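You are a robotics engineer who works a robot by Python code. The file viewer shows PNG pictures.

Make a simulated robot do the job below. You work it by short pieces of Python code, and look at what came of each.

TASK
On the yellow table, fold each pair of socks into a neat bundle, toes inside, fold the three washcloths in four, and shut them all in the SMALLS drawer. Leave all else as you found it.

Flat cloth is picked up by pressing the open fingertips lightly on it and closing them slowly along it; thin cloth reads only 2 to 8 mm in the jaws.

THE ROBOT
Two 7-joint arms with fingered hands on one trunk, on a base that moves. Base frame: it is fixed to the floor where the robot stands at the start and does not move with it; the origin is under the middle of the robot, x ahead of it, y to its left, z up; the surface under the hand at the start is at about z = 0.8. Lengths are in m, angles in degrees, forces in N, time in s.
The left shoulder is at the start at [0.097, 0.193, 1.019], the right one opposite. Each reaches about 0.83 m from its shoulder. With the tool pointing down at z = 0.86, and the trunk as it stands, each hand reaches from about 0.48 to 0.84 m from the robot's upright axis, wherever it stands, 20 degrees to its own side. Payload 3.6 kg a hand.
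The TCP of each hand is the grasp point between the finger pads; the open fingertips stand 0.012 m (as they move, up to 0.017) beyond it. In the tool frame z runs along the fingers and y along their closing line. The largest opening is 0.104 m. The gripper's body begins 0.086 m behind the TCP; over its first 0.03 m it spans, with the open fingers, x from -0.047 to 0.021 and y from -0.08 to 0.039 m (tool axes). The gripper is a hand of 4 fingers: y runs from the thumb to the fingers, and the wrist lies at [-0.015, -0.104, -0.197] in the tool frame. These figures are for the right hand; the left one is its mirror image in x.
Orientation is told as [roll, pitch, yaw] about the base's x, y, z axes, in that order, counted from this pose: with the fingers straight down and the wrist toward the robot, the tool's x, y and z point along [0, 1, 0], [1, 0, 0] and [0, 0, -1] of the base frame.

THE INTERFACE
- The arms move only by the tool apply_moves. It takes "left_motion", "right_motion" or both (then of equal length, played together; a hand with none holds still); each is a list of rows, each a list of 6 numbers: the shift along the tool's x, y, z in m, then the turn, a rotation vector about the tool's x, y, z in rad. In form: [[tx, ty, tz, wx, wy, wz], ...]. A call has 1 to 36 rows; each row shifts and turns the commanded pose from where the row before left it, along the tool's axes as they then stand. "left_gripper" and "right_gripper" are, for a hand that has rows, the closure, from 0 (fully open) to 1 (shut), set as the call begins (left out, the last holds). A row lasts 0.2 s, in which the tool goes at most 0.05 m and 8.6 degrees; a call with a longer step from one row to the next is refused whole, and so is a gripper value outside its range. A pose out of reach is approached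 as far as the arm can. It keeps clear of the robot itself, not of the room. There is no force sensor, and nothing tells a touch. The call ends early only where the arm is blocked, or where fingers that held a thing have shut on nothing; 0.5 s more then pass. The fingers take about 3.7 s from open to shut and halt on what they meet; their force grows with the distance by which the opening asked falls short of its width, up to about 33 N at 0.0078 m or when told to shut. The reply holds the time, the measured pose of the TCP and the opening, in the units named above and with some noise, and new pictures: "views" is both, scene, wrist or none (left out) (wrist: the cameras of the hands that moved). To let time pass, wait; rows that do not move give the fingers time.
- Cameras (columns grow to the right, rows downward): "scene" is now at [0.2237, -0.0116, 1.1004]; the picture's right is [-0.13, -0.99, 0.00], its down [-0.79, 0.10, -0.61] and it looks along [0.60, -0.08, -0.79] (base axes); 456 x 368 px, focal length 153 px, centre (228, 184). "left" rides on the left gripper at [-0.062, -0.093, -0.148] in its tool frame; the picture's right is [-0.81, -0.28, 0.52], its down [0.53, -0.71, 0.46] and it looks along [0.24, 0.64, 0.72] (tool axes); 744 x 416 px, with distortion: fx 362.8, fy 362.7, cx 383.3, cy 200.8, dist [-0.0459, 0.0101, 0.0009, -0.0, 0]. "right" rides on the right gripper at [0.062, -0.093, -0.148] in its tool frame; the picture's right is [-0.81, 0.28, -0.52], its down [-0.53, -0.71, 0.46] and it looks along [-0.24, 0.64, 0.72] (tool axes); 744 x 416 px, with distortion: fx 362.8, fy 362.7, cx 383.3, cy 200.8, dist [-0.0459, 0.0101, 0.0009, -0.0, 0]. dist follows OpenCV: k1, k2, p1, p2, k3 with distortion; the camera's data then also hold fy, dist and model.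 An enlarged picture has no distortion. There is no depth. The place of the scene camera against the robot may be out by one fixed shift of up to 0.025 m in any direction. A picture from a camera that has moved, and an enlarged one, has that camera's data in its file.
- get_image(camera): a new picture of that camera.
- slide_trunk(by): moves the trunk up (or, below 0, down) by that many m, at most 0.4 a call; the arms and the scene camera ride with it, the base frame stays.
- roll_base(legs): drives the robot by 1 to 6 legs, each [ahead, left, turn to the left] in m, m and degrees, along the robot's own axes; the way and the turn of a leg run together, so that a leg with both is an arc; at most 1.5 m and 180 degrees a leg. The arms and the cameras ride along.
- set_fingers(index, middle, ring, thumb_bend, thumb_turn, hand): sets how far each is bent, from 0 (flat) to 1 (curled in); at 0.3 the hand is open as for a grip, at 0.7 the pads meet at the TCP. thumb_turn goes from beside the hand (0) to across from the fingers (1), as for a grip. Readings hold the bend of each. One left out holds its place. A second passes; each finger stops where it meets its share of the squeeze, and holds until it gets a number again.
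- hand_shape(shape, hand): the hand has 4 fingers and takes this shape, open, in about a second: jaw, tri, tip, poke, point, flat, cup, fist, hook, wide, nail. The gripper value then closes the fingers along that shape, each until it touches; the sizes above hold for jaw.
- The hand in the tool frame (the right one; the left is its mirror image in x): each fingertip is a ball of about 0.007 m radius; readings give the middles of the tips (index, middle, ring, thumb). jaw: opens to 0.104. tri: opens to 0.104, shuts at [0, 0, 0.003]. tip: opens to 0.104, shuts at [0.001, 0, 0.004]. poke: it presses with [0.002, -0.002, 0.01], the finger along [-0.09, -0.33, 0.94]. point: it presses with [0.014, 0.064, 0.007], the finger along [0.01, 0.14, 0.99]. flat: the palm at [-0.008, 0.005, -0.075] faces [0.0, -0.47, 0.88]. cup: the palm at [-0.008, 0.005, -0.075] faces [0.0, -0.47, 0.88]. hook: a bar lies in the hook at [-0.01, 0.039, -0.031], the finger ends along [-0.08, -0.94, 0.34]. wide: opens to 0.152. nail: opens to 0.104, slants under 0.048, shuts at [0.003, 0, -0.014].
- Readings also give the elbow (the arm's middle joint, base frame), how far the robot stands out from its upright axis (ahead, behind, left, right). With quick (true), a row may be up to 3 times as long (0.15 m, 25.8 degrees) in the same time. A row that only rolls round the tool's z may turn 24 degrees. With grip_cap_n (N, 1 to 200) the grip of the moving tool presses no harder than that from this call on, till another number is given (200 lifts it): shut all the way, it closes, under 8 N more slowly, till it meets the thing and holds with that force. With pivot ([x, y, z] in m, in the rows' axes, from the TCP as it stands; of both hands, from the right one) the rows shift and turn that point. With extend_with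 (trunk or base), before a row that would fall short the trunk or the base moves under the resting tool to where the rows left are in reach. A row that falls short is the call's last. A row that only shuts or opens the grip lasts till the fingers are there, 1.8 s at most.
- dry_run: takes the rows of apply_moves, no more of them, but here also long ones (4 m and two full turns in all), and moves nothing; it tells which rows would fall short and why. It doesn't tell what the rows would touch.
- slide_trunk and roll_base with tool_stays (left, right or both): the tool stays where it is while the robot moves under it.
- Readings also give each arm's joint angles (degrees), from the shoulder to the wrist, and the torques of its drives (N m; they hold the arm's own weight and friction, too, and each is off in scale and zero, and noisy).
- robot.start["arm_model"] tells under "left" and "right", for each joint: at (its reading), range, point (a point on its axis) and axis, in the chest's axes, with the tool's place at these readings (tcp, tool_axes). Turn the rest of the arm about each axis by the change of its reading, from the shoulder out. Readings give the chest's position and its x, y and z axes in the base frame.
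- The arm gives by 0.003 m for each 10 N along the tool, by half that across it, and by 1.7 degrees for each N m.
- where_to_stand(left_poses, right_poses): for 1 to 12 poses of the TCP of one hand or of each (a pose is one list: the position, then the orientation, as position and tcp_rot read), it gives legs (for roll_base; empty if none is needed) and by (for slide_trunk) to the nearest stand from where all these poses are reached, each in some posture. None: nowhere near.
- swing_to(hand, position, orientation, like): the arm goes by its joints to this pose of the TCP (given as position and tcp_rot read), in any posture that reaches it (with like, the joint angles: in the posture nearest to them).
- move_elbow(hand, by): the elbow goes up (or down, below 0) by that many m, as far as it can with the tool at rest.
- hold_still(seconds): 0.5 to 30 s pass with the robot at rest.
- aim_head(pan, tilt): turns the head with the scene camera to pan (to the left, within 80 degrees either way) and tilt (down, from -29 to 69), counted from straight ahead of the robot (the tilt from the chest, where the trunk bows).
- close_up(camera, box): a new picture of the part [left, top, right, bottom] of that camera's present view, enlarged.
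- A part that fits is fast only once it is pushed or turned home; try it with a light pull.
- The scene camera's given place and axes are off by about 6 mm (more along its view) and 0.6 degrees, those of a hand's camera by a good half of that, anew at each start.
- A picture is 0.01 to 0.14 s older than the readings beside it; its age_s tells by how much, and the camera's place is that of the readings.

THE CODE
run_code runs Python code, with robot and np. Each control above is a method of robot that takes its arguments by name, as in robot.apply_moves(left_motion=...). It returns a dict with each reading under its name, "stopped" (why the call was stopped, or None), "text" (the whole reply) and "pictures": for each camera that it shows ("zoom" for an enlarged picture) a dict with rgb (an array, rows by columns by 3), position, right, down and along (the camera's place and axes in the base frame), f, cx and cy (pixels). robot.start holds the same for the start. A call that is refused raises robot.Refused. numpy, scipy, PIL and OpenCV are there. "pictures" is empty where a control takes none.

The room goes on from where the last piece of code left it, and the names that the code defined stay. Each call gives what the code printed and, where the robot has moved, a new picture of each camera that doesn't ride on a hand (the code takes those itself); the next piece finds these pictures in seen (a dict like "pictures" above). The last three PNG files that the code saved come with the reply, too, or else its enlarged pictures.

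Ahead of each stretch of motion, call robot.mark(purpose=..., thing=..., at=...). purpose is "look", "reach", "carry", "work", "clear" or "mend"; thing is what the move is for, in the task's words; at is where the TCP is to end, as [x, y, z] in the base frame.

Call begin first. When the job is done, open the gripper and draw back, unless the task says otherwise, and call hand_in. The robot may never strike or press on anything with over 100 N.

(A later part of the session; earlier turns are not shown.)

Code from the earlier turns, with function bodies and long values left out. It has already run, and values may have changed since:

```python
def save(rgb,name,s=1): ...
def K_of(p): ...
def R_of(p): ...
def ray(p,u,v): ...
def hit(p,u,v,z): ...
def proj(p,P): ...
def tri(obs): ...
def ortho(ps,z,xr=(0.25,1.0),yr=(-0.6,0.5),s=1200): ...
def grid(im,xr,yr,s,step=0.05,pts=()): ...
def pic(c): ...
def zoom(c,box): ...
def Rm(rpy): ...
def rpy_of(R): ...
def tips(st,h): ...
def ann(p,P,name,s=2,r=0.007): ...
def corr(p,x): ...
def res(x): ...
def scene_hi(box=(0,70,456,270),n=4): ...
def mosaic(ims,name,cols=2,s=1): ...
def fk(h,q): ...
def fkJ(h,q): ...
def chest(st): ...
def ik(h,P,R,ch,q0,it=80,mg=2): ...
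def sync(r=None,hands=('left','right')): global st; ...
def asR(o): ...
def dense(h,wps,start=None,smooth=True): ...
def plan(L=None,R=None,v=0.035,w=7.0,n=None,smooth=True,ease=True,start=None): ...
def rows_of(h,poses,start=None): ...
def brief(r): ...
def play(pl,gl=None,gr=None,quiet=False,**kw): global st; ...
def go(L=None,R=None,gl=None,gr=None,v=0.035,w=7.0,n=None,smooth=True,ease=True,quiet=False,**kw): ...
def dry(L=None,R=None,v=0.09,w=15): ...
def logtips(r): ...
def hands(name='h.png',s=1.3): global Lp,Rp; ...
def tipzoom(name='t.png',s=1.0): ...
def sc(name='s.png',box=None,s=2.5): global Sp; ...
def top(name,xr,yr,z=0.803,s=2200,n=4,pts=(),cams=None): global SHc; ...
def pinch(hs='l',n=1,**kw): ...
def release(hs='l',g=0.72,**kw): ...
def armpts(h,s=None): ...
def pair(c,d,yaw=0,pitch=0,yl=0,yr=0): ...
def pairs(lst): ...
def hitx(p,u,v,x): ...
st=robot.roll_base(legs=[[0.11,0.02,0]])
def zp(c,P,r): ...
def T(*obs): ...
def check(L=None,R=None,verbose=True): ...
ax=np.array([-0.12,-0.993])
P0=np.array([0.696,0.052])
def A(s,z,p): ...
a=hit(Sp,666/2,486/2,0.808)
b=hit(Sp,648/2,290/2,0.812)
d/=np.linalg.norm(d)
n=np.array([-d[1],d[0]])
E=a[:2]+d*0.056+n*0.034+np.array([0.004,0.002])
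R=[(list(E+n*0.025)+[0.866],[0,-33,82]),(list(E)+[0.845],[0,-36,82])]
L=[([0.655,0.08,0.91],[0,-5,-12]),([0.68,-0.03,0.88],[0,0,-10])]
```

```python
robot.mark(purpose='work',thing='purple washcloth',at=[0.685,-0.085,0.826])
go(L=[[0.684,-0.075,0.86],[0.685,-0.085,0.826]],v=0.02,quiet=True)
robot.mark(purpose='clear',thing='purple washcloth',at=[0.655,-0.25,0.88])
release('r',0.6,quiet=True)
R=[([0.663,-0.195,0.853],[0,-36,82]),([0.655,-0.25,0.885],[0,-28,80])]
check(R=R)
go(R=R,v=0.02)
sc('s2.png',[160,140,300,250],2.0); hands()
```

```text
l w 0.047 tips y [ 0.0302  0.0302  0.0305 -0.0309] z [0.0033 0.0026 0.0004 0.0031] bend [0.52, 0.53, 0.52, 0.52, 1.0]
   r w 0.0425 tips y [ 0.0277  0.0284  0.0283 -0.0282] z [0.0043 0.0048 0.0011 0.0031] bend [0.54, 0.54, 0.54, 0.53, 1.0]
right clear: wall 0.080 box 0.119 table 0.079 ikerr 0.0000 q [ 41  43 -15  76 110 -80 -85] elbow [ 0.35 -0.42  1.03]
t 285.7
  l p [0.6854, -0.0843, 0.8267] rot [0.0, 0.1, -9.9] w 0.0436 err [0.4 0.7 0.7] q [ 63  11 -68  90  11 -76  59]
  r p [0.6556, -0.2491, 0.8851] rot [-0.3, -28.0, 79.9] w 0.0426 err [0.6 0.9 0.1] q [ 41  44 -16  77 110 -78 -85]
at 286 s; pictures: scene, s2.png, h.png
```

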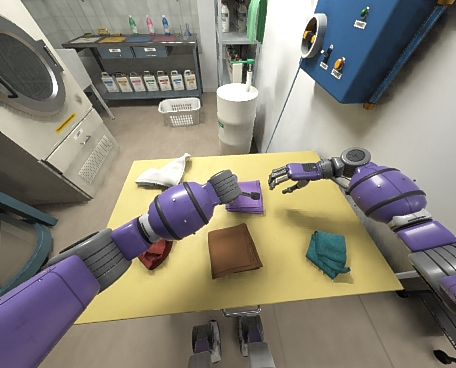

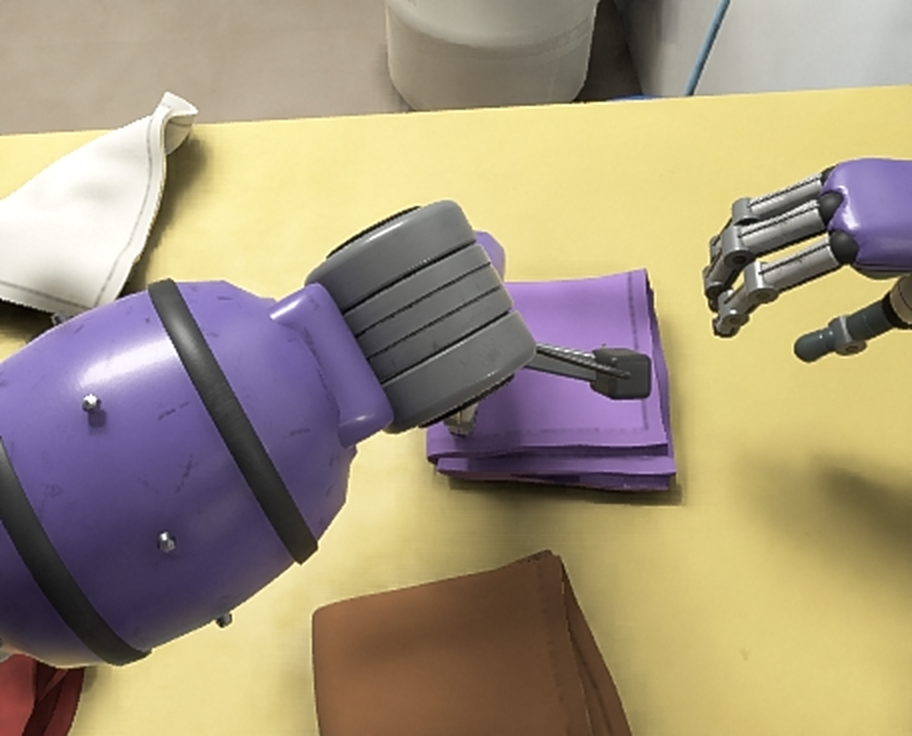

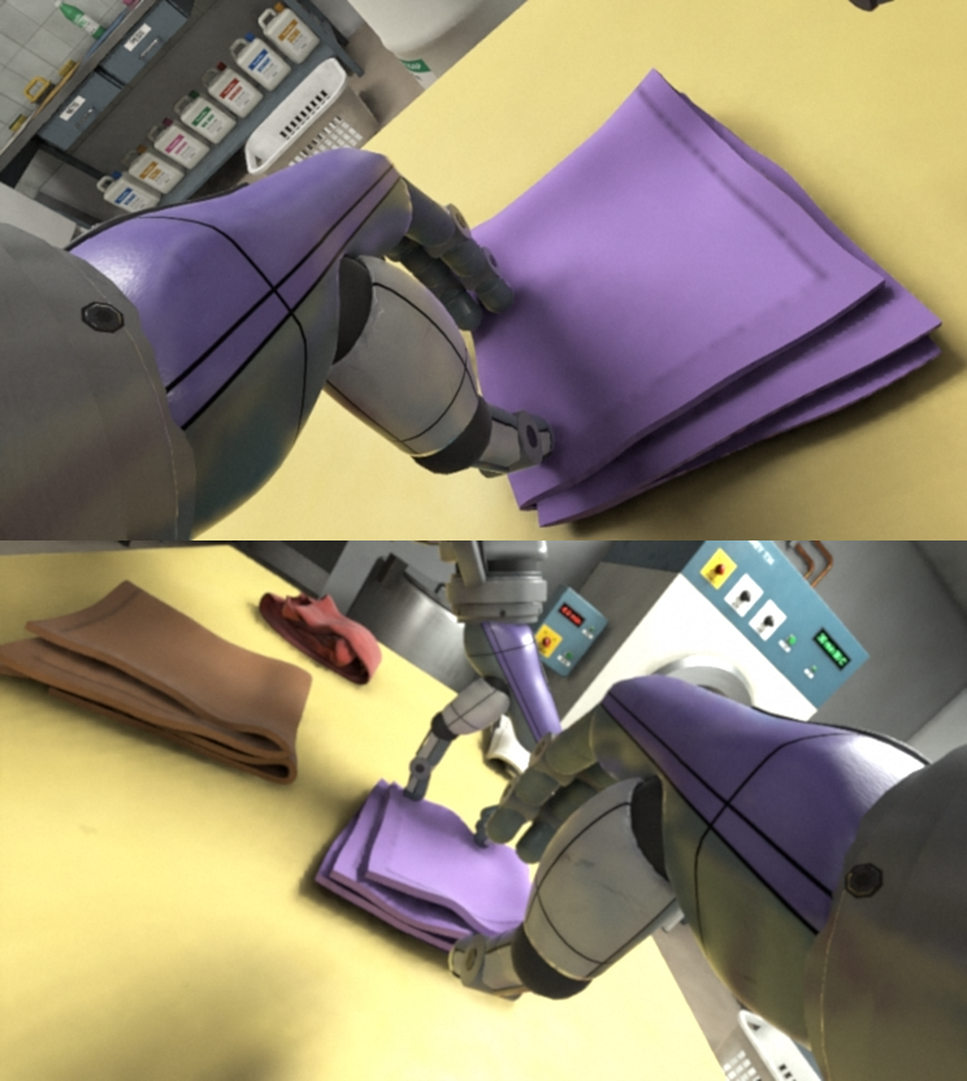

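```python
robot.mark(purpose='clear',thing='purple washcloth',at=[0.685,-0.08,0.86])
go(L=[[0.685,-0.08,0.862]],v=0.02,quiet=True)
robot.mark(purpose='reach',thing='white washcloth',at=[0.68,0.24,0.93])
L=[([0.68,0.0,0.90],[0,0,-8]),([0.68,0.24,0.93],[0,0,0])]
check(L=L)
go(L=L,v=0.04)
sc('s.png',[120,135,220,215],2.0); hands()
save(zp('left',[0.85,0.19,0.81],0.16)['rgb'],'w.png',1.5)
```

```text
left clear: wall 0.459 box 0.375 table 0.157 ikerr 0.0000 q [ 57  62 -46 117  40 -68  49] elbow [0.35 0.44 1.12]
t 289.0
  l p [0.6804, 0.2408, 0.93] rot [-0.1, 0.1, -0.2] w 0.0477 err [0.4 0.8 0. ] q [ 57  62 -46 117  40 -68  48]
  r p [0.6557, -0.2492, 0.8849] rot [-0.2, -28.0, 79.8] w 0.0426 err [ 0.7  0.8 -0.1] q [ 41  44 -16  77 110 -79 -85]
at 289 s; pictures: scene, s.png, h.png, w.png
```

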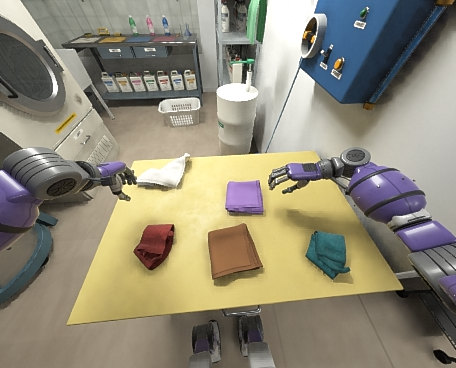

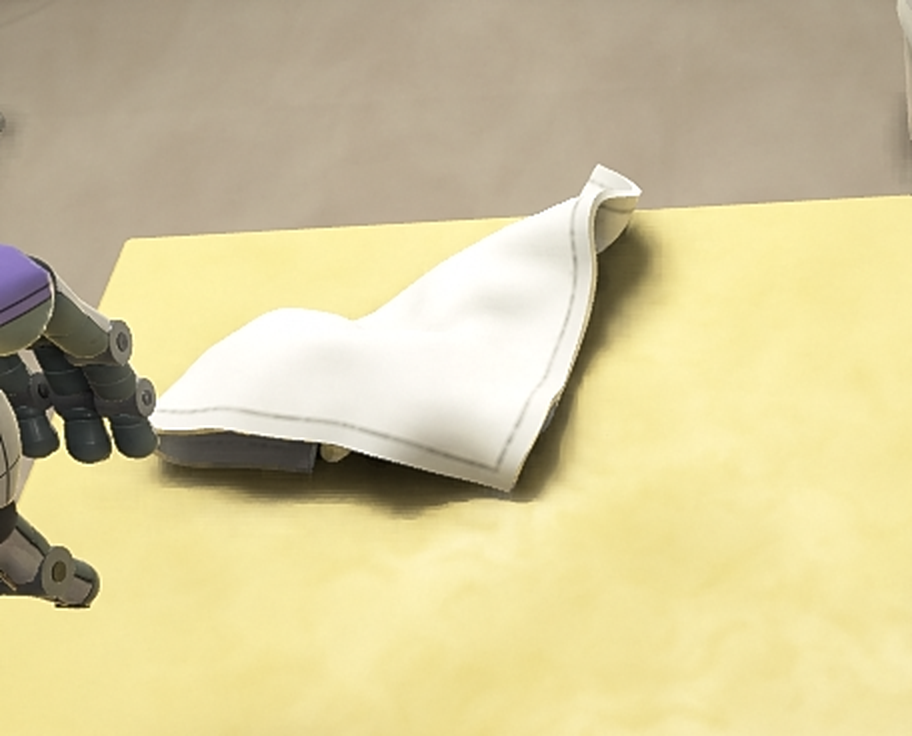

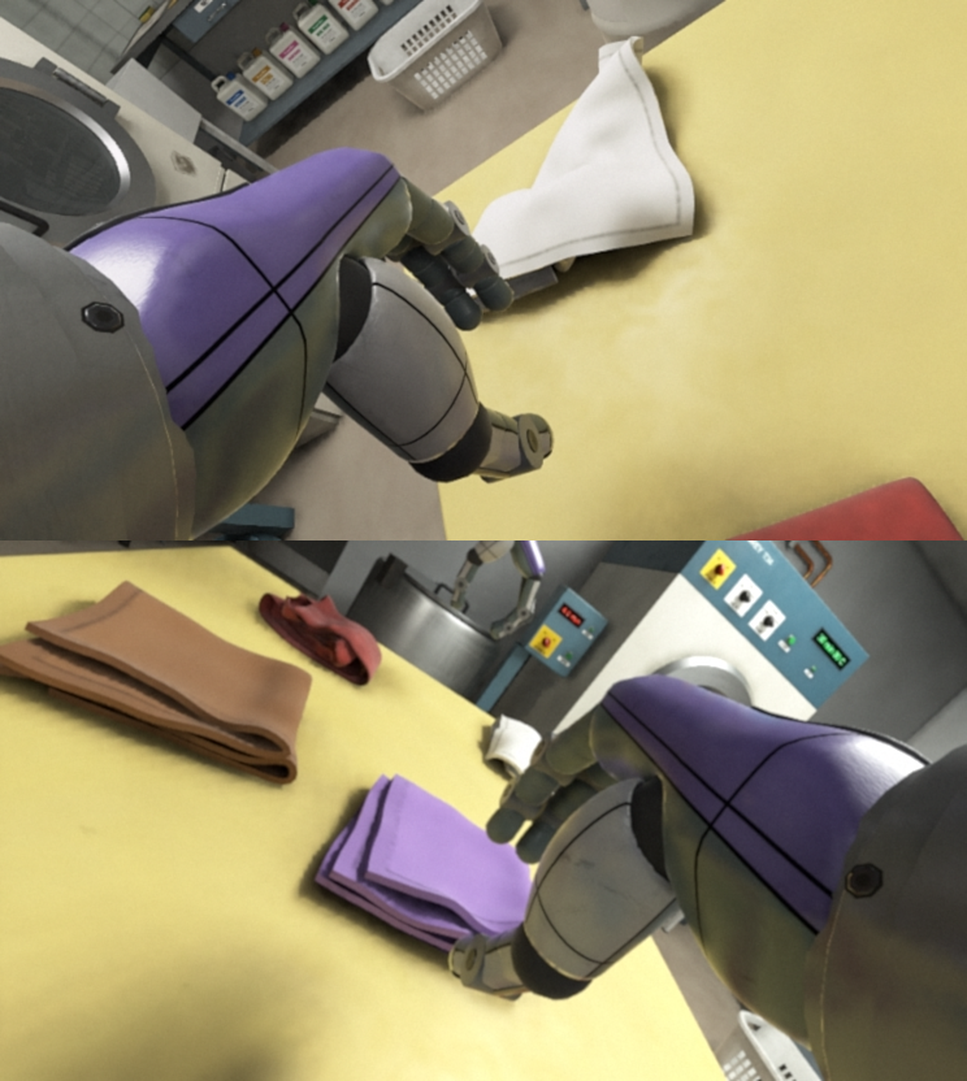

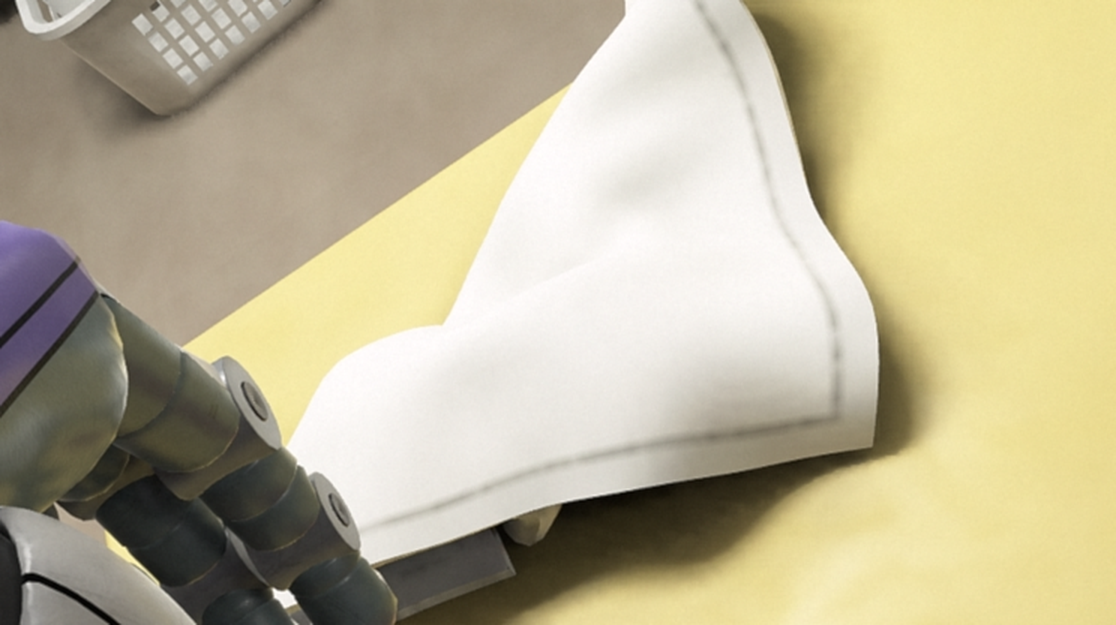

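```python
Wl=zp('left',[0.79,0.18,0.81],0.10); Ws=zp('scene',[0.80,0.19,0.81],0.14); Wr=zp('right',[0.79,0.16,0.82],0.1)
mosaic([Wl['rgb'],Wr['rgb']],'m.png',1,1.5); save(Ws['rgb'],'s.png',2.5)
print(Wl['rgb'].shape,Ws['rgb'].shape)
```

```text
(417, 744, 3) (368, 456, 3)
at 289 s; pictures: m.png, s.png
```

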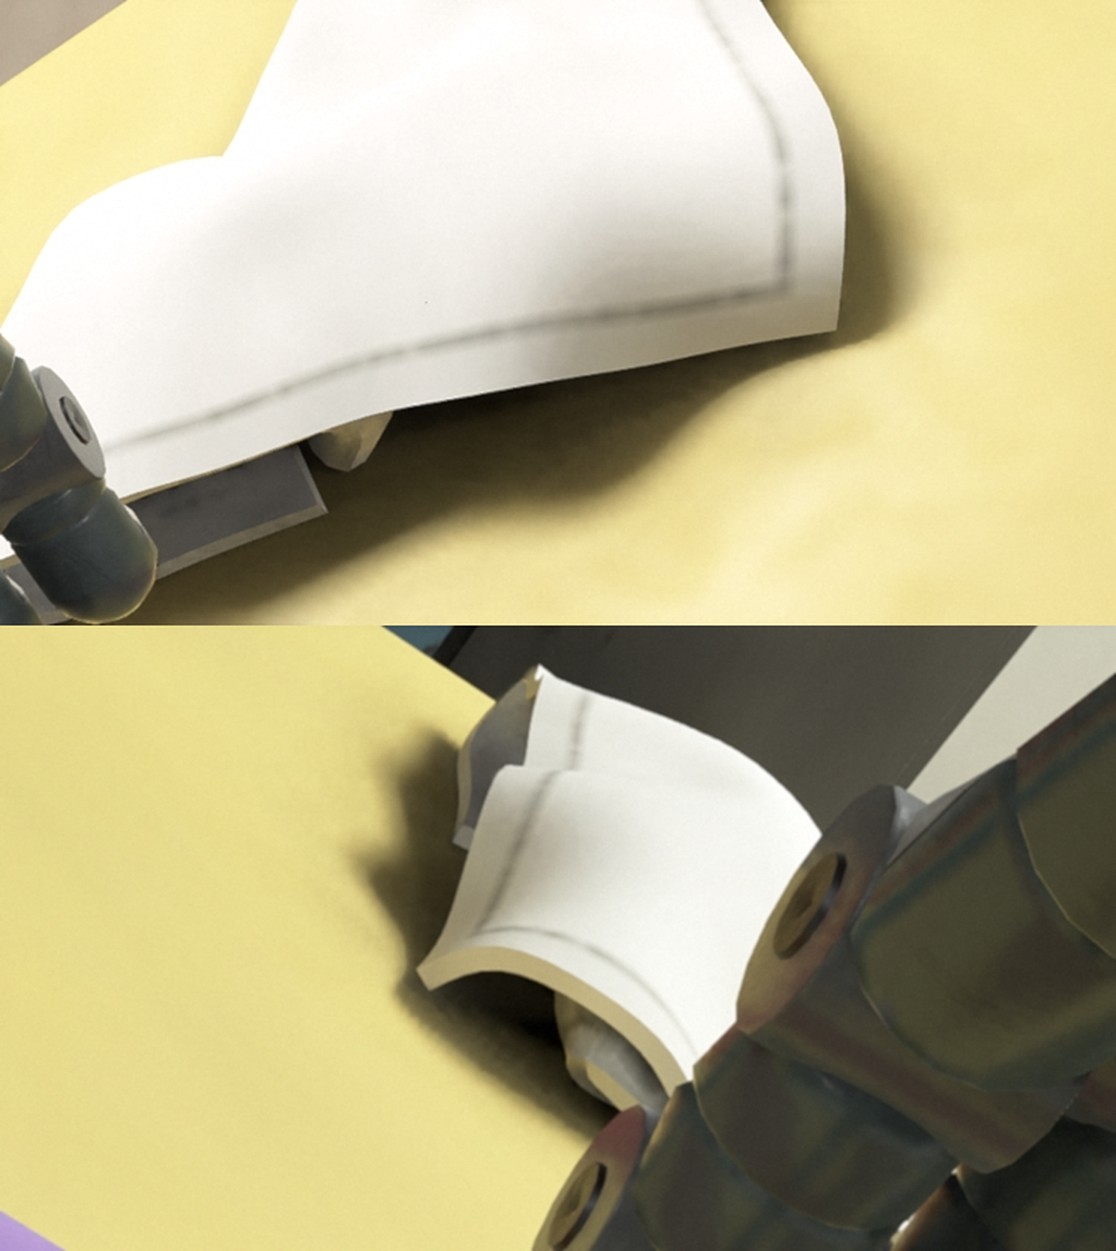

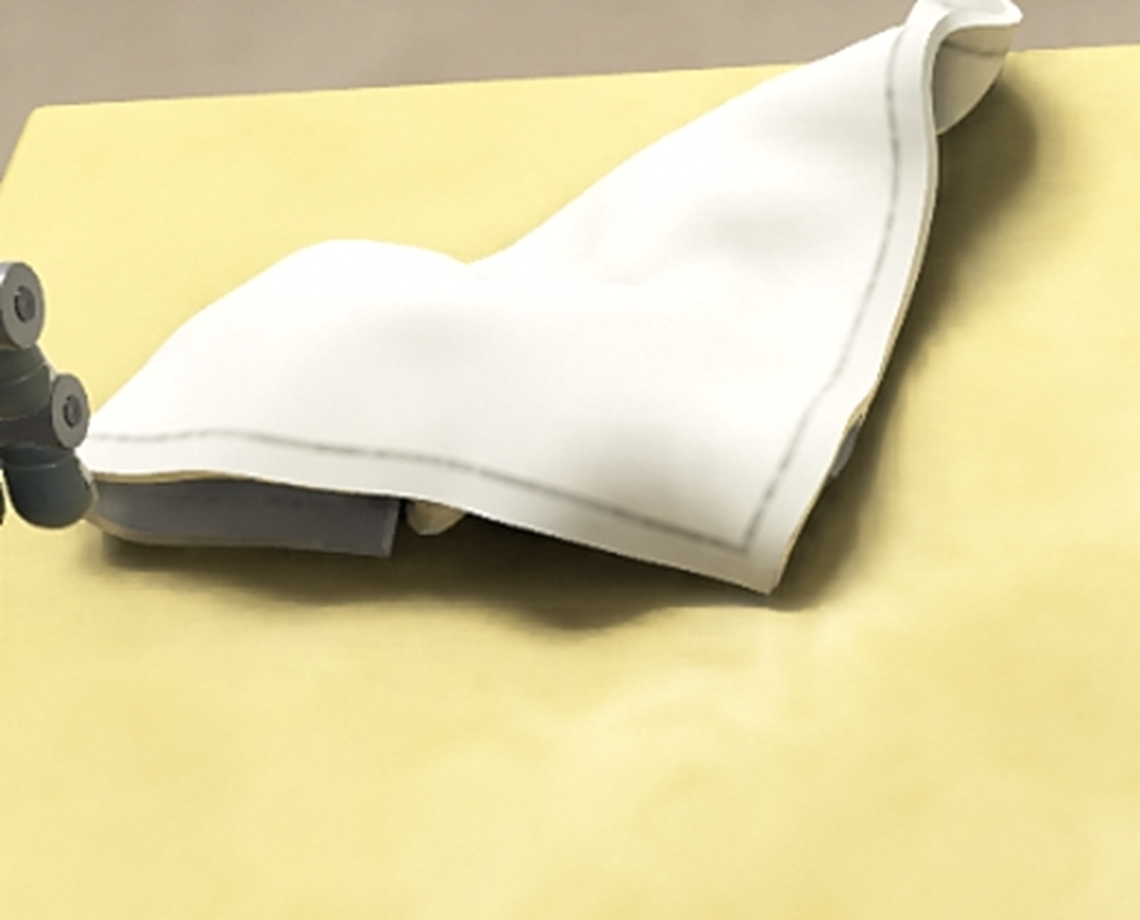

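```python
o=625.5
print('C1',T((Wl,1.5,836,329),(Wr,1.5,418,969-o),(Ws,2.5,768,591)))
print('C1 l/r',T((Wl,1.5,836,329),(Wr,1.5,418,969-o)))
print('stitch',T((Wl,1.5,786,292),(Wr,1.5,478,933-o),(Ws,2.5,745,546)))
print('C2',T((Wl,1.5,327,512),(Wr,1.5,455,843-o),(Ws,2.5,390,555)))
# epipolar curve matching
def curve_match(pa,sa,A,pb,sb,B):
    B=np.array(B,float); Bd=np.vstack([np.linspace(B[i],B[i+1],30) for i in range(len(B)-1)])
    for u,v in A:
        best=min(((T((pa,sa,u,v),(pb,sb,b[0],b[1])),tuple(b)) for b in Bd),key=lambda x:np.abs(x[0][1]).sum())
        print('  ',best[0])
print('near hem'); curve_match(Wr,1.5,[(440,935-o),(460,875-o),(478,820-o),(496,777-o),(528,740-o),(540,680-o)],Wl,1.5,[(836,329),(700,354),(560,380),(400,406),(300,440),(130,495),(0,560)])
print('right hem'); curve_match(Wr,1.5,[(450,953-o),(490,945-o),(540,955-o),(600,985-o),(650,1030-o),(688,1080-o)],Wl,1.5,[(836,329),(843,230),(843,160),(830,105),(800,60),(765,0)])
```

```text
C1 (array([0.762, 0.141, 0.805]), array([2.4, 4.6, 2.6]))
C1 l/r (array([0.763, 0.142, 0.805]), array([3.4, 3.4]))
stitch (array([0.768, 0.145, 0.814]), array([3.3, 4.9, 2.2]))
C2 (array([0.786, 0.234, 0.802]), array([1.8, 4.8, 3. ]))
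near hem
   (array([0.78 , 0.182, 0.802]), array([0., 0.]))
   (array([0.781, 0.195, 0.811]), array([0., 0.]))
   (array([0.781, 0.205, 0.819]), array([0.1, 0.1]))
   (array([0.788, 0.23 , 0.822]), array([0., 0.]))
   (array([0.798, 0.262, 0.823]), array([1.5, 1.5]))
   (array([0.79 , 0.258, 0.835]), array([2.8, 2.8]))
right hem
   (array([0.766, 0.135, 0.815]), array([0.1, 0.1]))
   (array([0.77 , 0.131, 0.821]), array([0.1, 0.1]))
   (array([0.776, 0.127, 0.825]), array([0.1, 0.1]))
   (array([0.787, 0.124, 0.827]), array([0.1, 0.1]))
   (array([0.799, 0.122, 0.825]), array([0.1, 0.1]))
   (array([0.809, 0.12 , 0.822]), array([0.1, 0.1]))
at 289 s; pictures: none, as the robot has not moved
```

```python
robot.mark(purpose='reach',thing='white washcloth',at=[0.67,-0.1,0.885])
st=robot.roll_base(legs=[[0.01,0.15,0]]); sync(st); print(st['text'][:300]); brief(st)
print({k:st[k] for k in st if 'base' in k or 'chest' in k})
L=[([0.72,0.36,0.90],[0,-20,-10])]
R=[([0.70,0.03,0.90],[0,-28,45]),([0.725,0.178,0.865],[0,-35,-5])]
check(L=L,R=R); r=dry(L=L,R=R)
sc('s.png',None,2.0)
```

```text
t: 291.1
left_position: [0.6885, 0.3913, 0.93]
left_tcp_rot: [0.0, 0.1, -0.2]
left_grip_width: 0.0477
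left_shape: jaw
left_bend: [0.52, 0.53, 0.52, 0.51, 1.0]
left_fingertips: [[-0.0073, 0.0295, 0.0039], [0.0109, 0.0302, 0.0026], [0.0269, 0.0305, 0.0004], [0.0, -0.0312, 0.003]]
left_joint angles: [5
t 291.1
  l p [0.6885, 0.3913, 0.93] rot [0.0, 0.1, -0.2] w 0.0477 err [0. 0. 0.] q [ 57  62 -46 117  40 -68  48]
  r p [0.6639, -0.0985, 0.8849] rot [-0.2, -28.0, 79.9] w 0.0426 err [0. 0. 0.] q [ 41  44 -16  77 110 -79 -85]
{'chest position': [0.2298, 0.1291, 1.246], 'chest axes': [[0.9332, 0.0052, -0.3593], [-0.0054, 1.0, 0.0005], [0.3593, 0.0015, 0.9332]]}
left clear: wall 0.875 box 0.752 table 0.180 ikerr 0.0003 q [ 44  59 -45 115  14 -42  53] elbow [0.33 0.58 1.08]
right clear: wall 0.242 box 0.193 table 0.070 ikerr 0.0004 q [ 19 -21 -25  92 -66 -38  48] elbow [0.26 0.06 0.95]
6 rows: every row is in reach
left fingertips at the last pose, as now bent (base frame): [[0.748, 0.35, 0.907], [0.751, 0.366, 0.907], [0.753, 0.382, 0.911], [0.692, 0.366, 0.887]]
right fingertips at the last pose, as now bent (base frame): [[0.751, 0.183, 0.878], [0.749, 0.166, 0.878], [0.747, 0.149, 0.881], [0.703, 0.181, 0.846]]
at 291 s; pictures: scene, s.png
```

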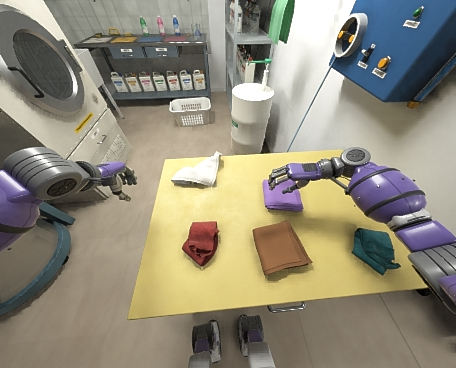

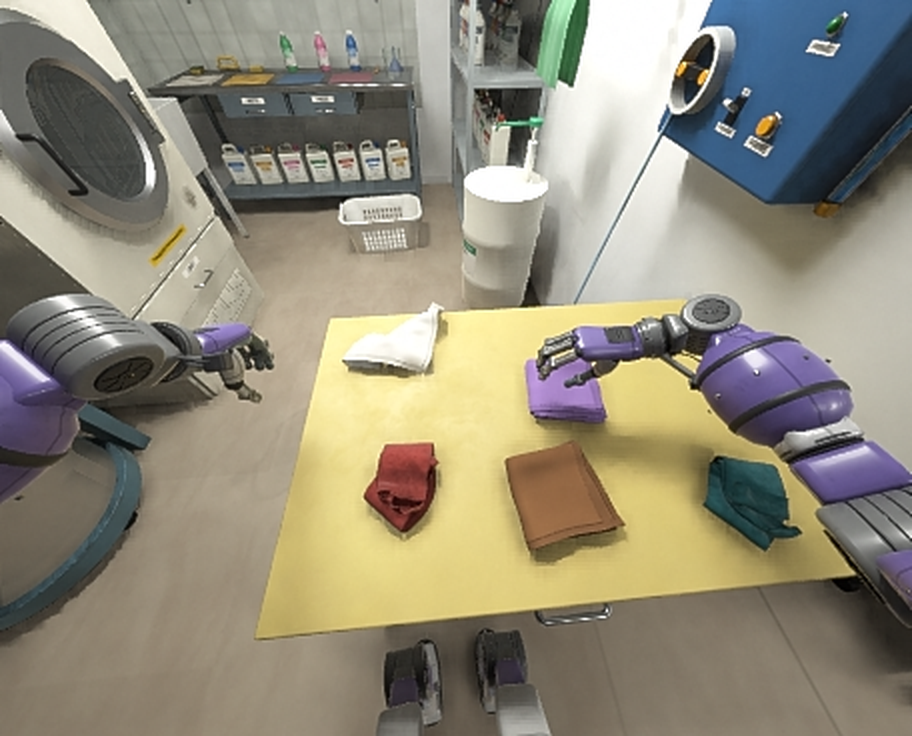

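```python
robot.mark(purpose='reach',thing='white washcloth',at=[0.745,0.174,0.848])
L=[([0.70,0.38,0.92],[0,-10,-8]),([0.70,0.36,0.91],[0,-20,-15])]
R=[([0.70,0.03,0.905],[0,-28,45]),([0.745,0.174,0.848],[0,-33,-3])]
go(L=L,R=R,v=0.04,w=7.5,gr=0.58)
print(st['right_elbow'],tips(st,'right').round(3))
hands()
Wl=zp('left',[0.78,0.18,0.82],0.08); Wr=zp('right',[0.78,0.17,0.82],0.07)
mosaic([Wl['rgb'],Wr['rgb']],'m.png',1,1.5)
```

```text
t 295.6
  l p [0.7002, 0.3609, 0.9101] rot [0.1, -20.0, -14.8] w 0.0477 err [0.2 0.9 0.1] q [ 42  64 -44 118  18 -38  50]
  r p [0.7454, 0.1746, 0.8484] rot [-0.2, -33.1, -3.3] w 0.0436 err [0.4 0.6 0.4] q [ 72  12 -96  88 160  82 -79]
[0.491, -0.099, 1.042] [[0.772 0.179 0.861]
 [0.771 0.162 0.86 ]
 [0.77  0.145 0.864]
 [0.722 0.176 0.83 ]]
at 296 s; pictures: scene, h.png, m.png
```

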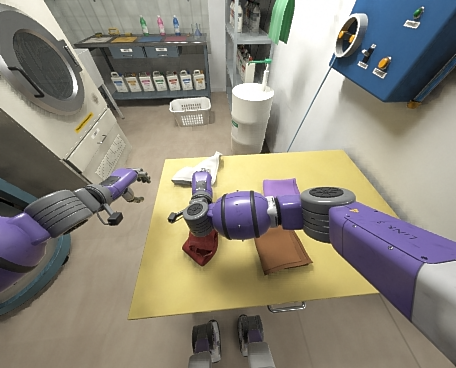

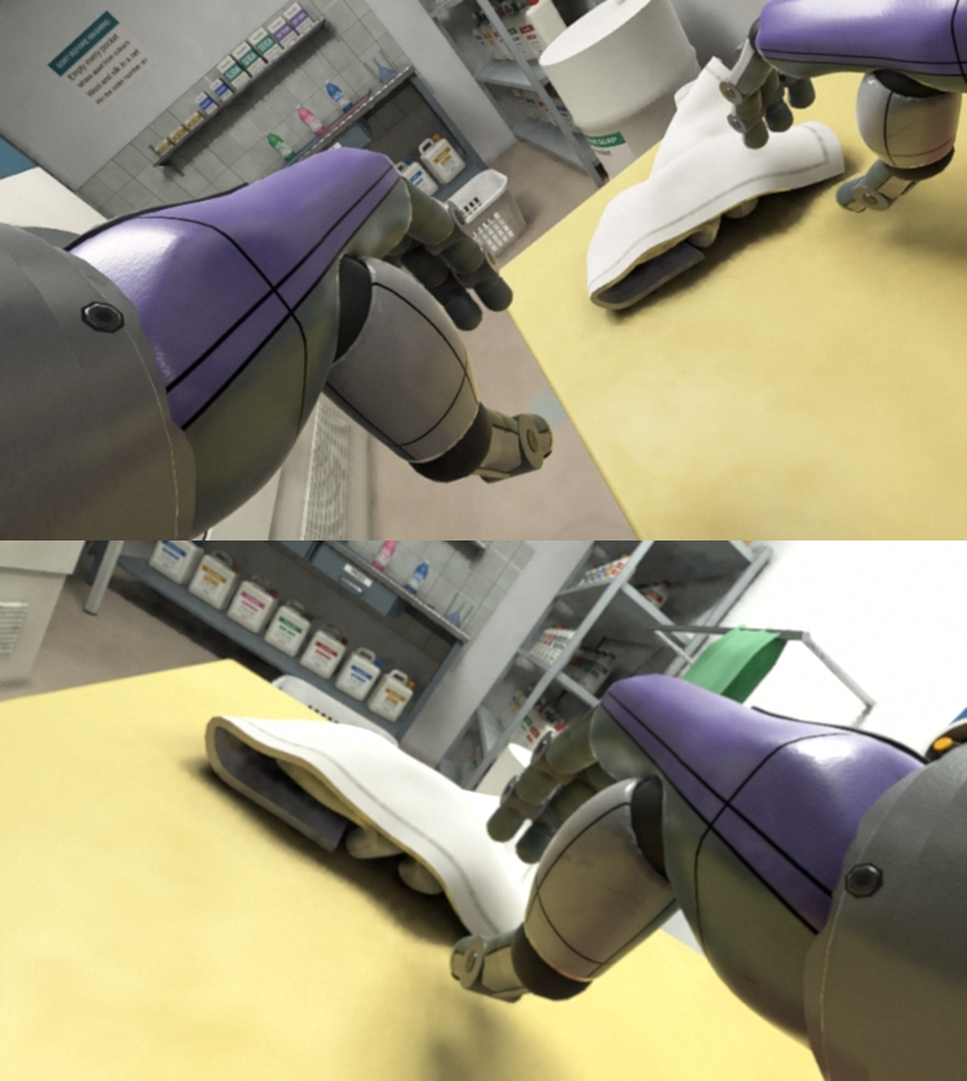

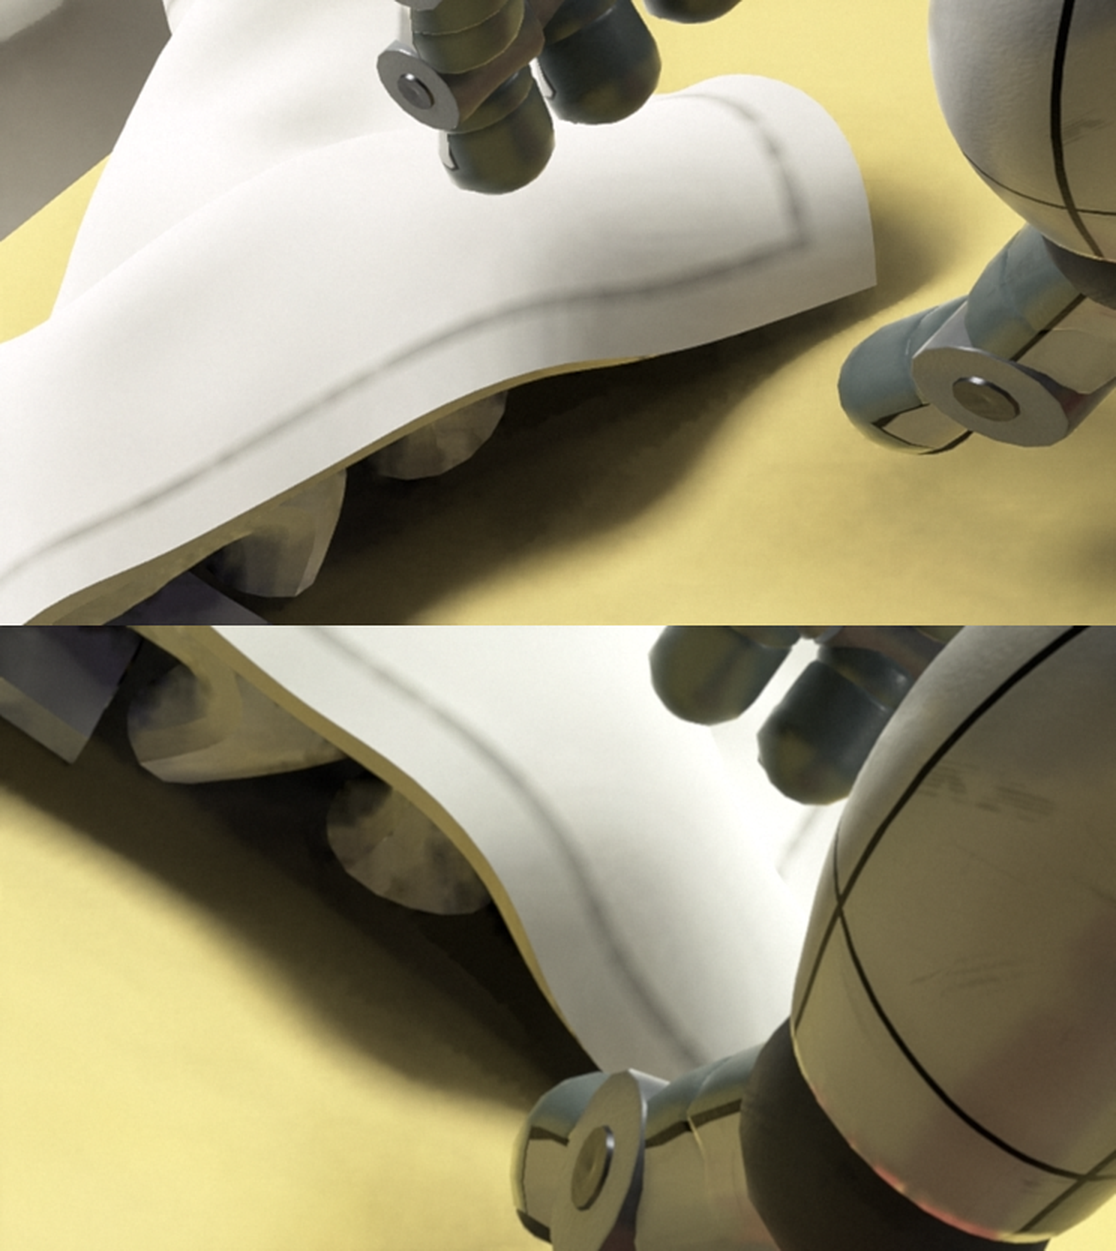

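```python
print('C2',T((Wr,1.5,70,763-o),(Lp,1.3,703,257)))
print('lump1',T((Wl,1.5,295,597),(Wr,1.5,165,783-o)),'lump2',T((Wl,1.5,440,470),(Wr,1.5,430,905-o)))
print('near hem'); curve_match(Wr,1.5,[(600,1068-o),(570,1025-o),(535,970-o),(505,905-o),(470,850-o),(420,790-o),(330,725-o)],Wl,1.5,[(876,286),(760,323),(660,353),(560,366),(500,382),(400,425),(300,478),(200,528),(80,590)])
print('C1',hit(Wl,876/1.5,286/1.5,0.804).round(3))
print([ (j['range']) for j in robot.start['arm_model']['right']['joints']] if 'joints' in robot.start['arm_model']['right'] else robot.start['arm_model']['right'])
R=[([0.79,0.174,0.826],[0,-33,-3]),([0.76,0.13,0.90],[0,-30,0]),([0.70,0.05,1.05],[0,-25,10]),([0.68,0.04,1.12],[0,-25,15])]
r=dry(R=R)
```

```text
C2 (array([0.792, 0.234, 0.799]), array([3.9, 3.9]))
lump1 (array([0.799, 0.223, 0.797]), array([5.4, 5.4])) lump2 (array([0.801, 0.186, 0.797]), array([9., 9.]))
near hem
   (array([0.722, 0.182, 0.842]), array([0., 0.]))
   (array([0.723, 0.187, 0.844]), array([0., 0.]))
   (array([0.721, 0.194, 0.848]), array([0., 0.]))
   (array([0.715, 0.202, 0.855]), array([0., 0.]))
   (array([0.714, 0.207, 0.859]), array([0., 0.]))
   (array([0.717, 0.213, 0.86 ]), array([0., 0.]))
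   (array([0.749, 0.216, 0.845]), array([0., 0.]))
C1 [0.758 0.148 0.804]
{'at': [-0.78, 88.56, 38.99, 128.09, 65.74, -62.9, 42.72], 'range': [[-66.0, 170.0], [-23.0, 147.0], [-147.0, 147.0], [2.0, 144.0], [-164.0, 164.0], [-115.0, 115.0], [-172.0, 172.0]], 'point': [[0.02, -0.1246, 0.0], [0.02, -0.1926, 0.0], [0.02, -0.2862, -0.0023], [0.0428, -0.505, 0.0102], [0.1139, -0.4725, 0.067], [0.2351, -0.3542, 0.1654], [0.2879, -0.3542, 0.1502]], 'axis': [[0.0, -1.0, 0.0], [-0.9999, 0.0, 0.0136], [-0.0003, -0.9997, -0.0251], [-0.6185, -0.0195, 0.7855], [0.6186, 0.6043, 0.5021], [0.1876, -0.7342, 0.6525], [0.961, -0.0002, -0.2764]], 'slides': [False, False, False, False, False, False, False], 'tcp': [0.4371, -0.3392, 0.0705], 'tool_axes': [[0.0, 1.0, -0.0007], [0.7991, 0.0004, 0.6011], [0.6011, -0.0006, -0.7991]]}
5 rows: right hand would fall short: row 4, 5 (row 4: joint 5, 7 at its end (1 is at the shoulder); short by 0.07 m and 5.0 degrees; another posture of the arm reaches the last pose; with extend_with the robot looks for a place from which the rows are in reach)
right fingertips at the last pose, as now bent (base frame): [[0.705, 0.054, 1.129], [0.709, 0.038, 1.129], [0.714, 0.021, 1.132], [0.655, 0.034, 1.105]]
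at 296 s; pictures: scene
```

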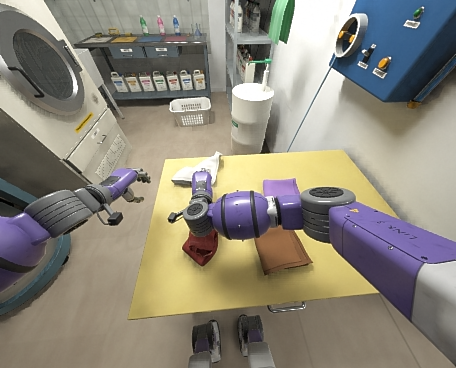

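```python
G=([0.79,0.174,0.826],[0,-33,-3])
for name,R in {
 'a':[G,([0.76,0.13,0.90],[0,-33,0]),([0.70,0.05,1.05],[0,-40,0]),([0.68,0.04,1.10],[0,-40,0])],
 'b':[G,([0.76,0.13,0.90],[0,-33,10]),([0.70,0.05,1.05],[0,-40,30]),([0.68,0.04,1.10],[0,-40,30])],
 'c':[G,([0.76,0.13,0.90],[0,-33,-10]),([0.70,0.05,1.05],[0,-30,-20]),([0.68,0.04,1.10],[0,-30,-20])],
 'd':[G,([0.76,0.13,0.90],[0,-38,0]),([0.70,0.05,1.05],[0,-55,0]),([0.68,0.04,1.10],[0,-60,0])],
 'e':[G,([0.76,0.10,0.87],[0,-33,0]),([0.70,0.0,0.88],[0,-33,10])],
 'f':[G]}.items():
    r=robot.dry_run(right_motion=rows_of('right',plan(None,R,0.06,12,ease=False)['right'])); print(name,r['text'].split('\n')[0])
```

```text
a every row is in reach
b right hand would fall short: row 4, 5 (row 4: joint 5 at its end (1 is at the shoulder); short by 0.021 m and 2.0 degrees; another posture of the arm reaches the last pose; with extend_with the robot looks for a place from which the rows are in reach)
c every row is in reach
d every row is in reach
e every row is in reach
f every row is in reach
at 296 s; pictures: scene
```

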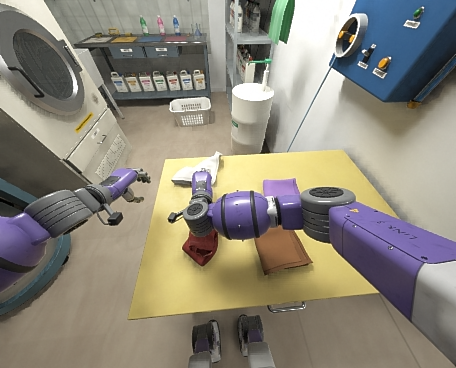

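```python
def hitplane(p,u,v,P0,n):
    r=ray(p,u,v); o_=np.array(p['position']); return o_+r*np.dot(np.array(P0)-o_,n)/np.dot(r,n)
nrm=np.array([0.975,-0.22,0])
for u,v in [(600,1068),(570,1025),(535,970),(500,905),(465,850),(415,795),(330,735)]:
    print(hitplane(Wr,u/1.5,(v-o)/1.5,[0.762,0.142,0.8],nrm).round(3))
print('C2 r',hit(Wr,70/1.5,(763-o)/1.5,0.8).round(3),'lump2',hit(Wr,440/1.5,(910-o)/1.5,0.802).round(3))
R=[G,([0.76,0.13,0.90],[0,-33,0]),([0.70,0.05,1.05],[0,-40,0]),([0.66,0.03,1.09],[0,-40,0]),([0.80,0.03,0.94],[0,-35,0]),([0.66,0.03,0.835],[0,-35,0])]
r=robot.dry_run(right_motion=rows_of('right',plan(None,R,0.05,12,ease=False)['right'])); print(r['text'].split('\n')[0])
```

```text
[0.766 0.161 0.814]
[0.768 0.167 0.817]
[0.769 0.174 0.82 ]
[0.771 0.182 0.825]
[0.773 0.189 0.828]
[0.775 0.198 0.83 ]
[0.777 0.21  0.83 ]
C2 r [0.796 0.231 0.8  ] lump2 [0.803 0.177 0.802]
right hand would fall short: row 8 (row 8: joint 4, 5 at its end (1 is at the shoulder); short by 0.011 m and 0.0 degrees; another posture of the arm reaches the last pose; with extend_with the robot looks for a place from which the rows are in reach)
at 296 s; pictures: scene
```

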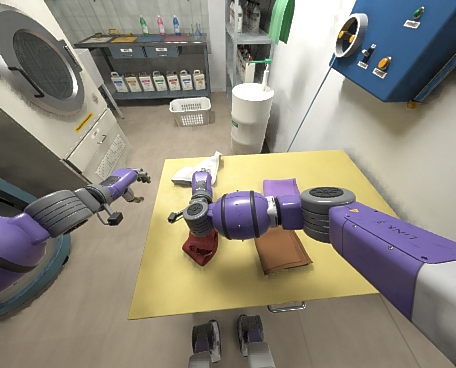

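```python
robot.mark(purpose='reach',thing='white washcloth',at=[0.789,0.172,0.829])
go(R=[([0.768,0.174,0.831],[0,-34,-5]),([0.789,0.172,0.829],[0,-35,-6])],v=0.012,gr=0.52)
print(tips(st,'right').round(3))
Wl=zp('left',[0.78,0.17,0.82],0.07); Wr=zp('right',[0.78,0.17,0.82],0.06)
mosaic([Wl['rgb'],Wr['rgb']],'m.png',2,1.0)
```

```text
t 297.2
  l p [0.6998, 0.3611, 0.9098] rot [0.1, -19.9, -14.8] w 0.0477 err [-0.2  1.1 -0.2] q [ 42  64 -44 118  18 -38  50]
  r p [0.7889, 0.173, 0.8302] rot [0.1, -35.0, -6.1] w 0.0494 err [-0.1  1.   1.2] q [ 66   7 -84  73 151  72 -81]
[[0.818 0.176 0.846]
 [0.816 0.159 0.846]
 [0.813 0.142 0.848]
 [0.765 0.175 0.809]]
at 297 s; pictures: scene, m.png
```

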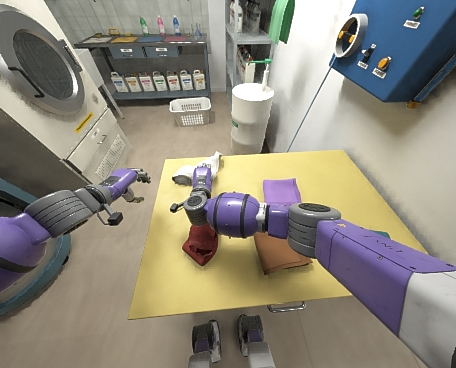

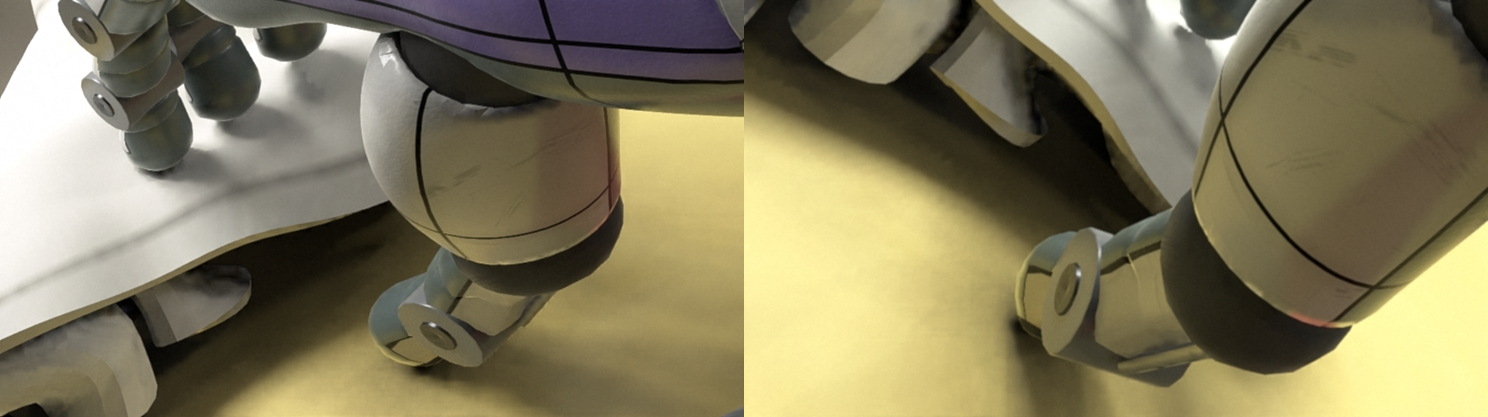

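```python
Wl=zp('left',[0.80,0.19,0.82],0.11); Wr=zp('right',[0.80,0.19,0.82],0.09)
mosaic([Wl['rgb'],Wr['rgb']],'m.png',1,1.5); sc('s.png',[160,140,240,205],2.0)
```

```text
at 297 s; pictures: m.png, s.png
```

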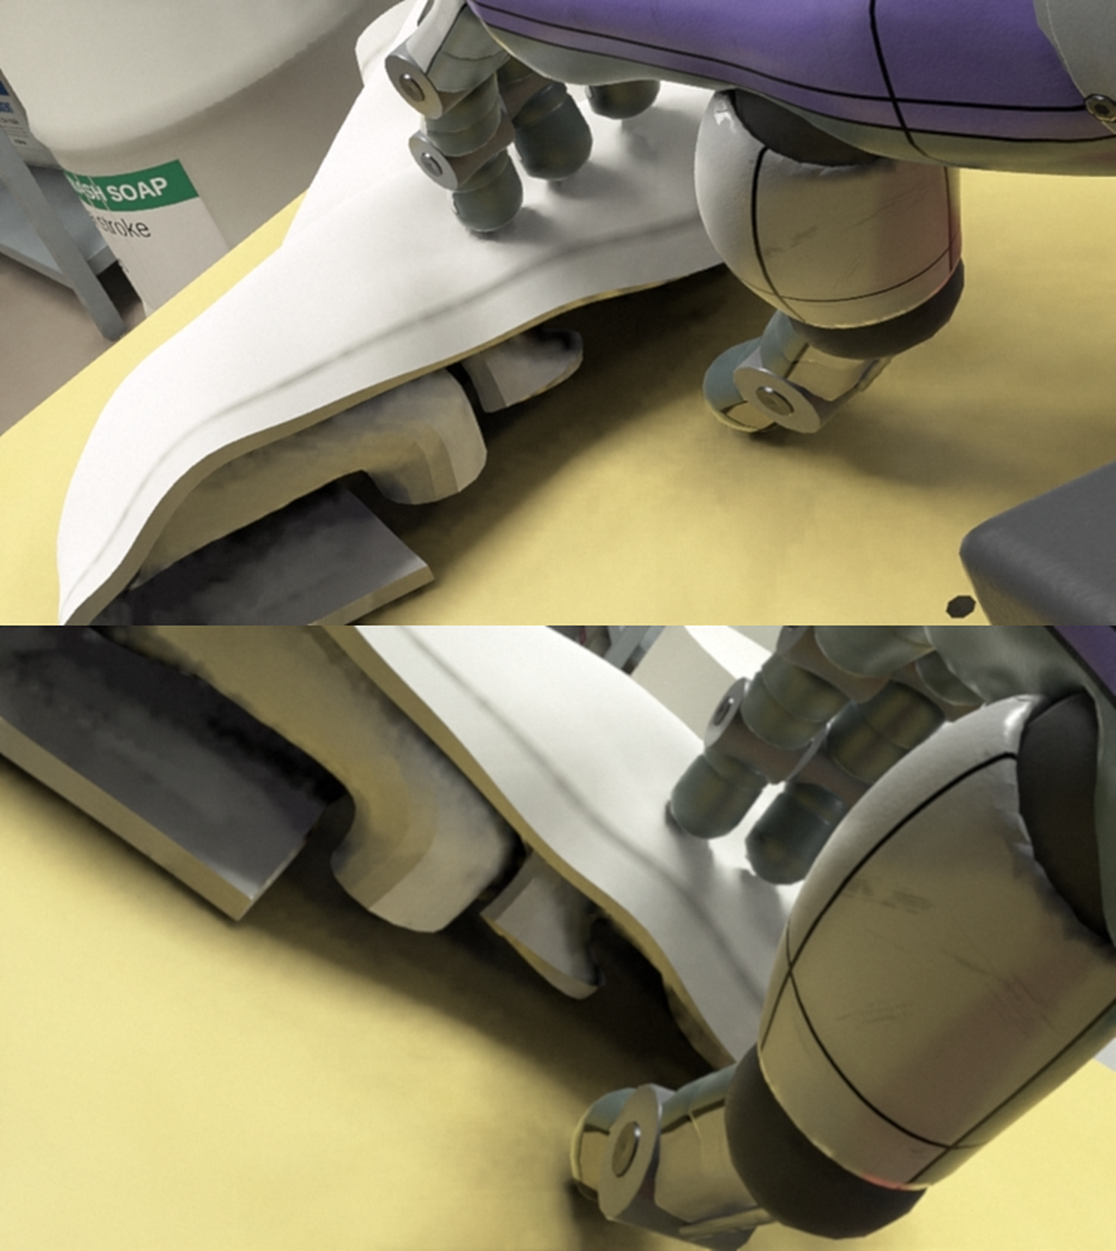

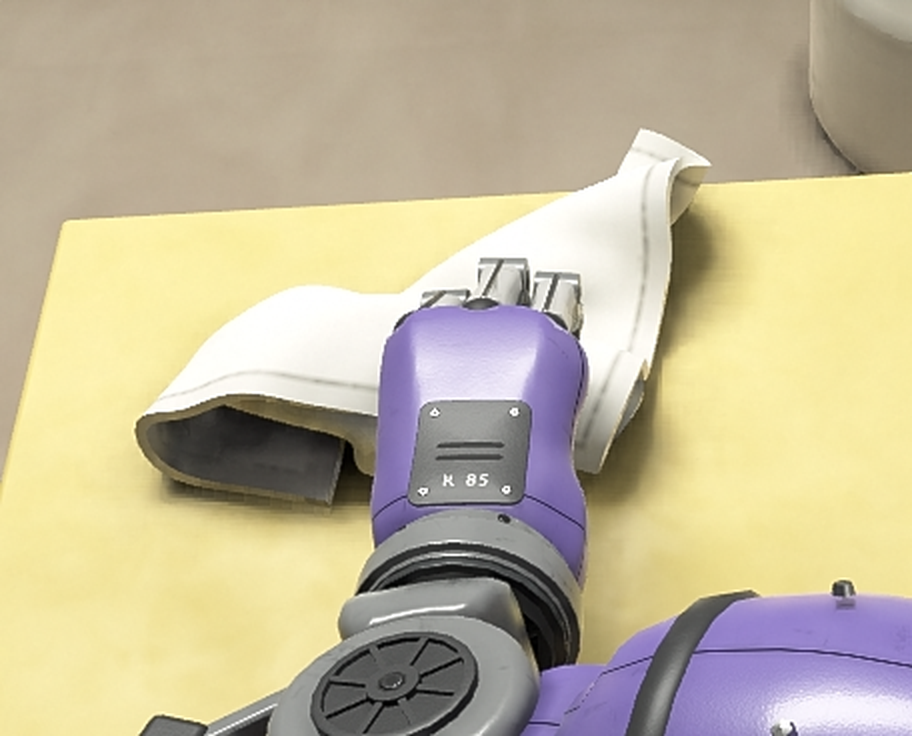

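```python
robot.mark(purpose='mend',thing='white washcloth',at=[0.76,0.173,0.828])
go(R=[[0.76,0.174,0.828]],v=0.012,quiet=True)
go(R=[[0.765,0.174,0.833]],n=3,gr=0.38,quiet=True); brief(st)
print(tips(st,'right').round(3))
Wl=zp('left',[0.79,0.18,0.82],0.10); Wr=zp('right',[0.79,0.18,0.82],0.08)
mosaic([Wl['rgb'],Wr['rgb']],'m.png',1,1.5)
```

```text
t 299.4
  l p [0.6998, 0.3609, 0.9098] rot [0.1, -19.9, -14.8] w 0.0477 err [-0.2  0.9 -0.2] q [ 42  64 -44 118  18 -38  50]
  r p [0.7661, 0.1754, 0.8368] rot [0.2, -35.1, -6.2] w 0.0688 err [1.1 1.4 3.8] q [ 62   8 -81  79 148  75 -85]
[[0.801 0.178 0.856]
 [0.799 0.162 0.856]
 [0.795 0.144 0.859]
 [0.733 0.179 0.81 ]]
at 299 s; pictures: scene, m.png
```

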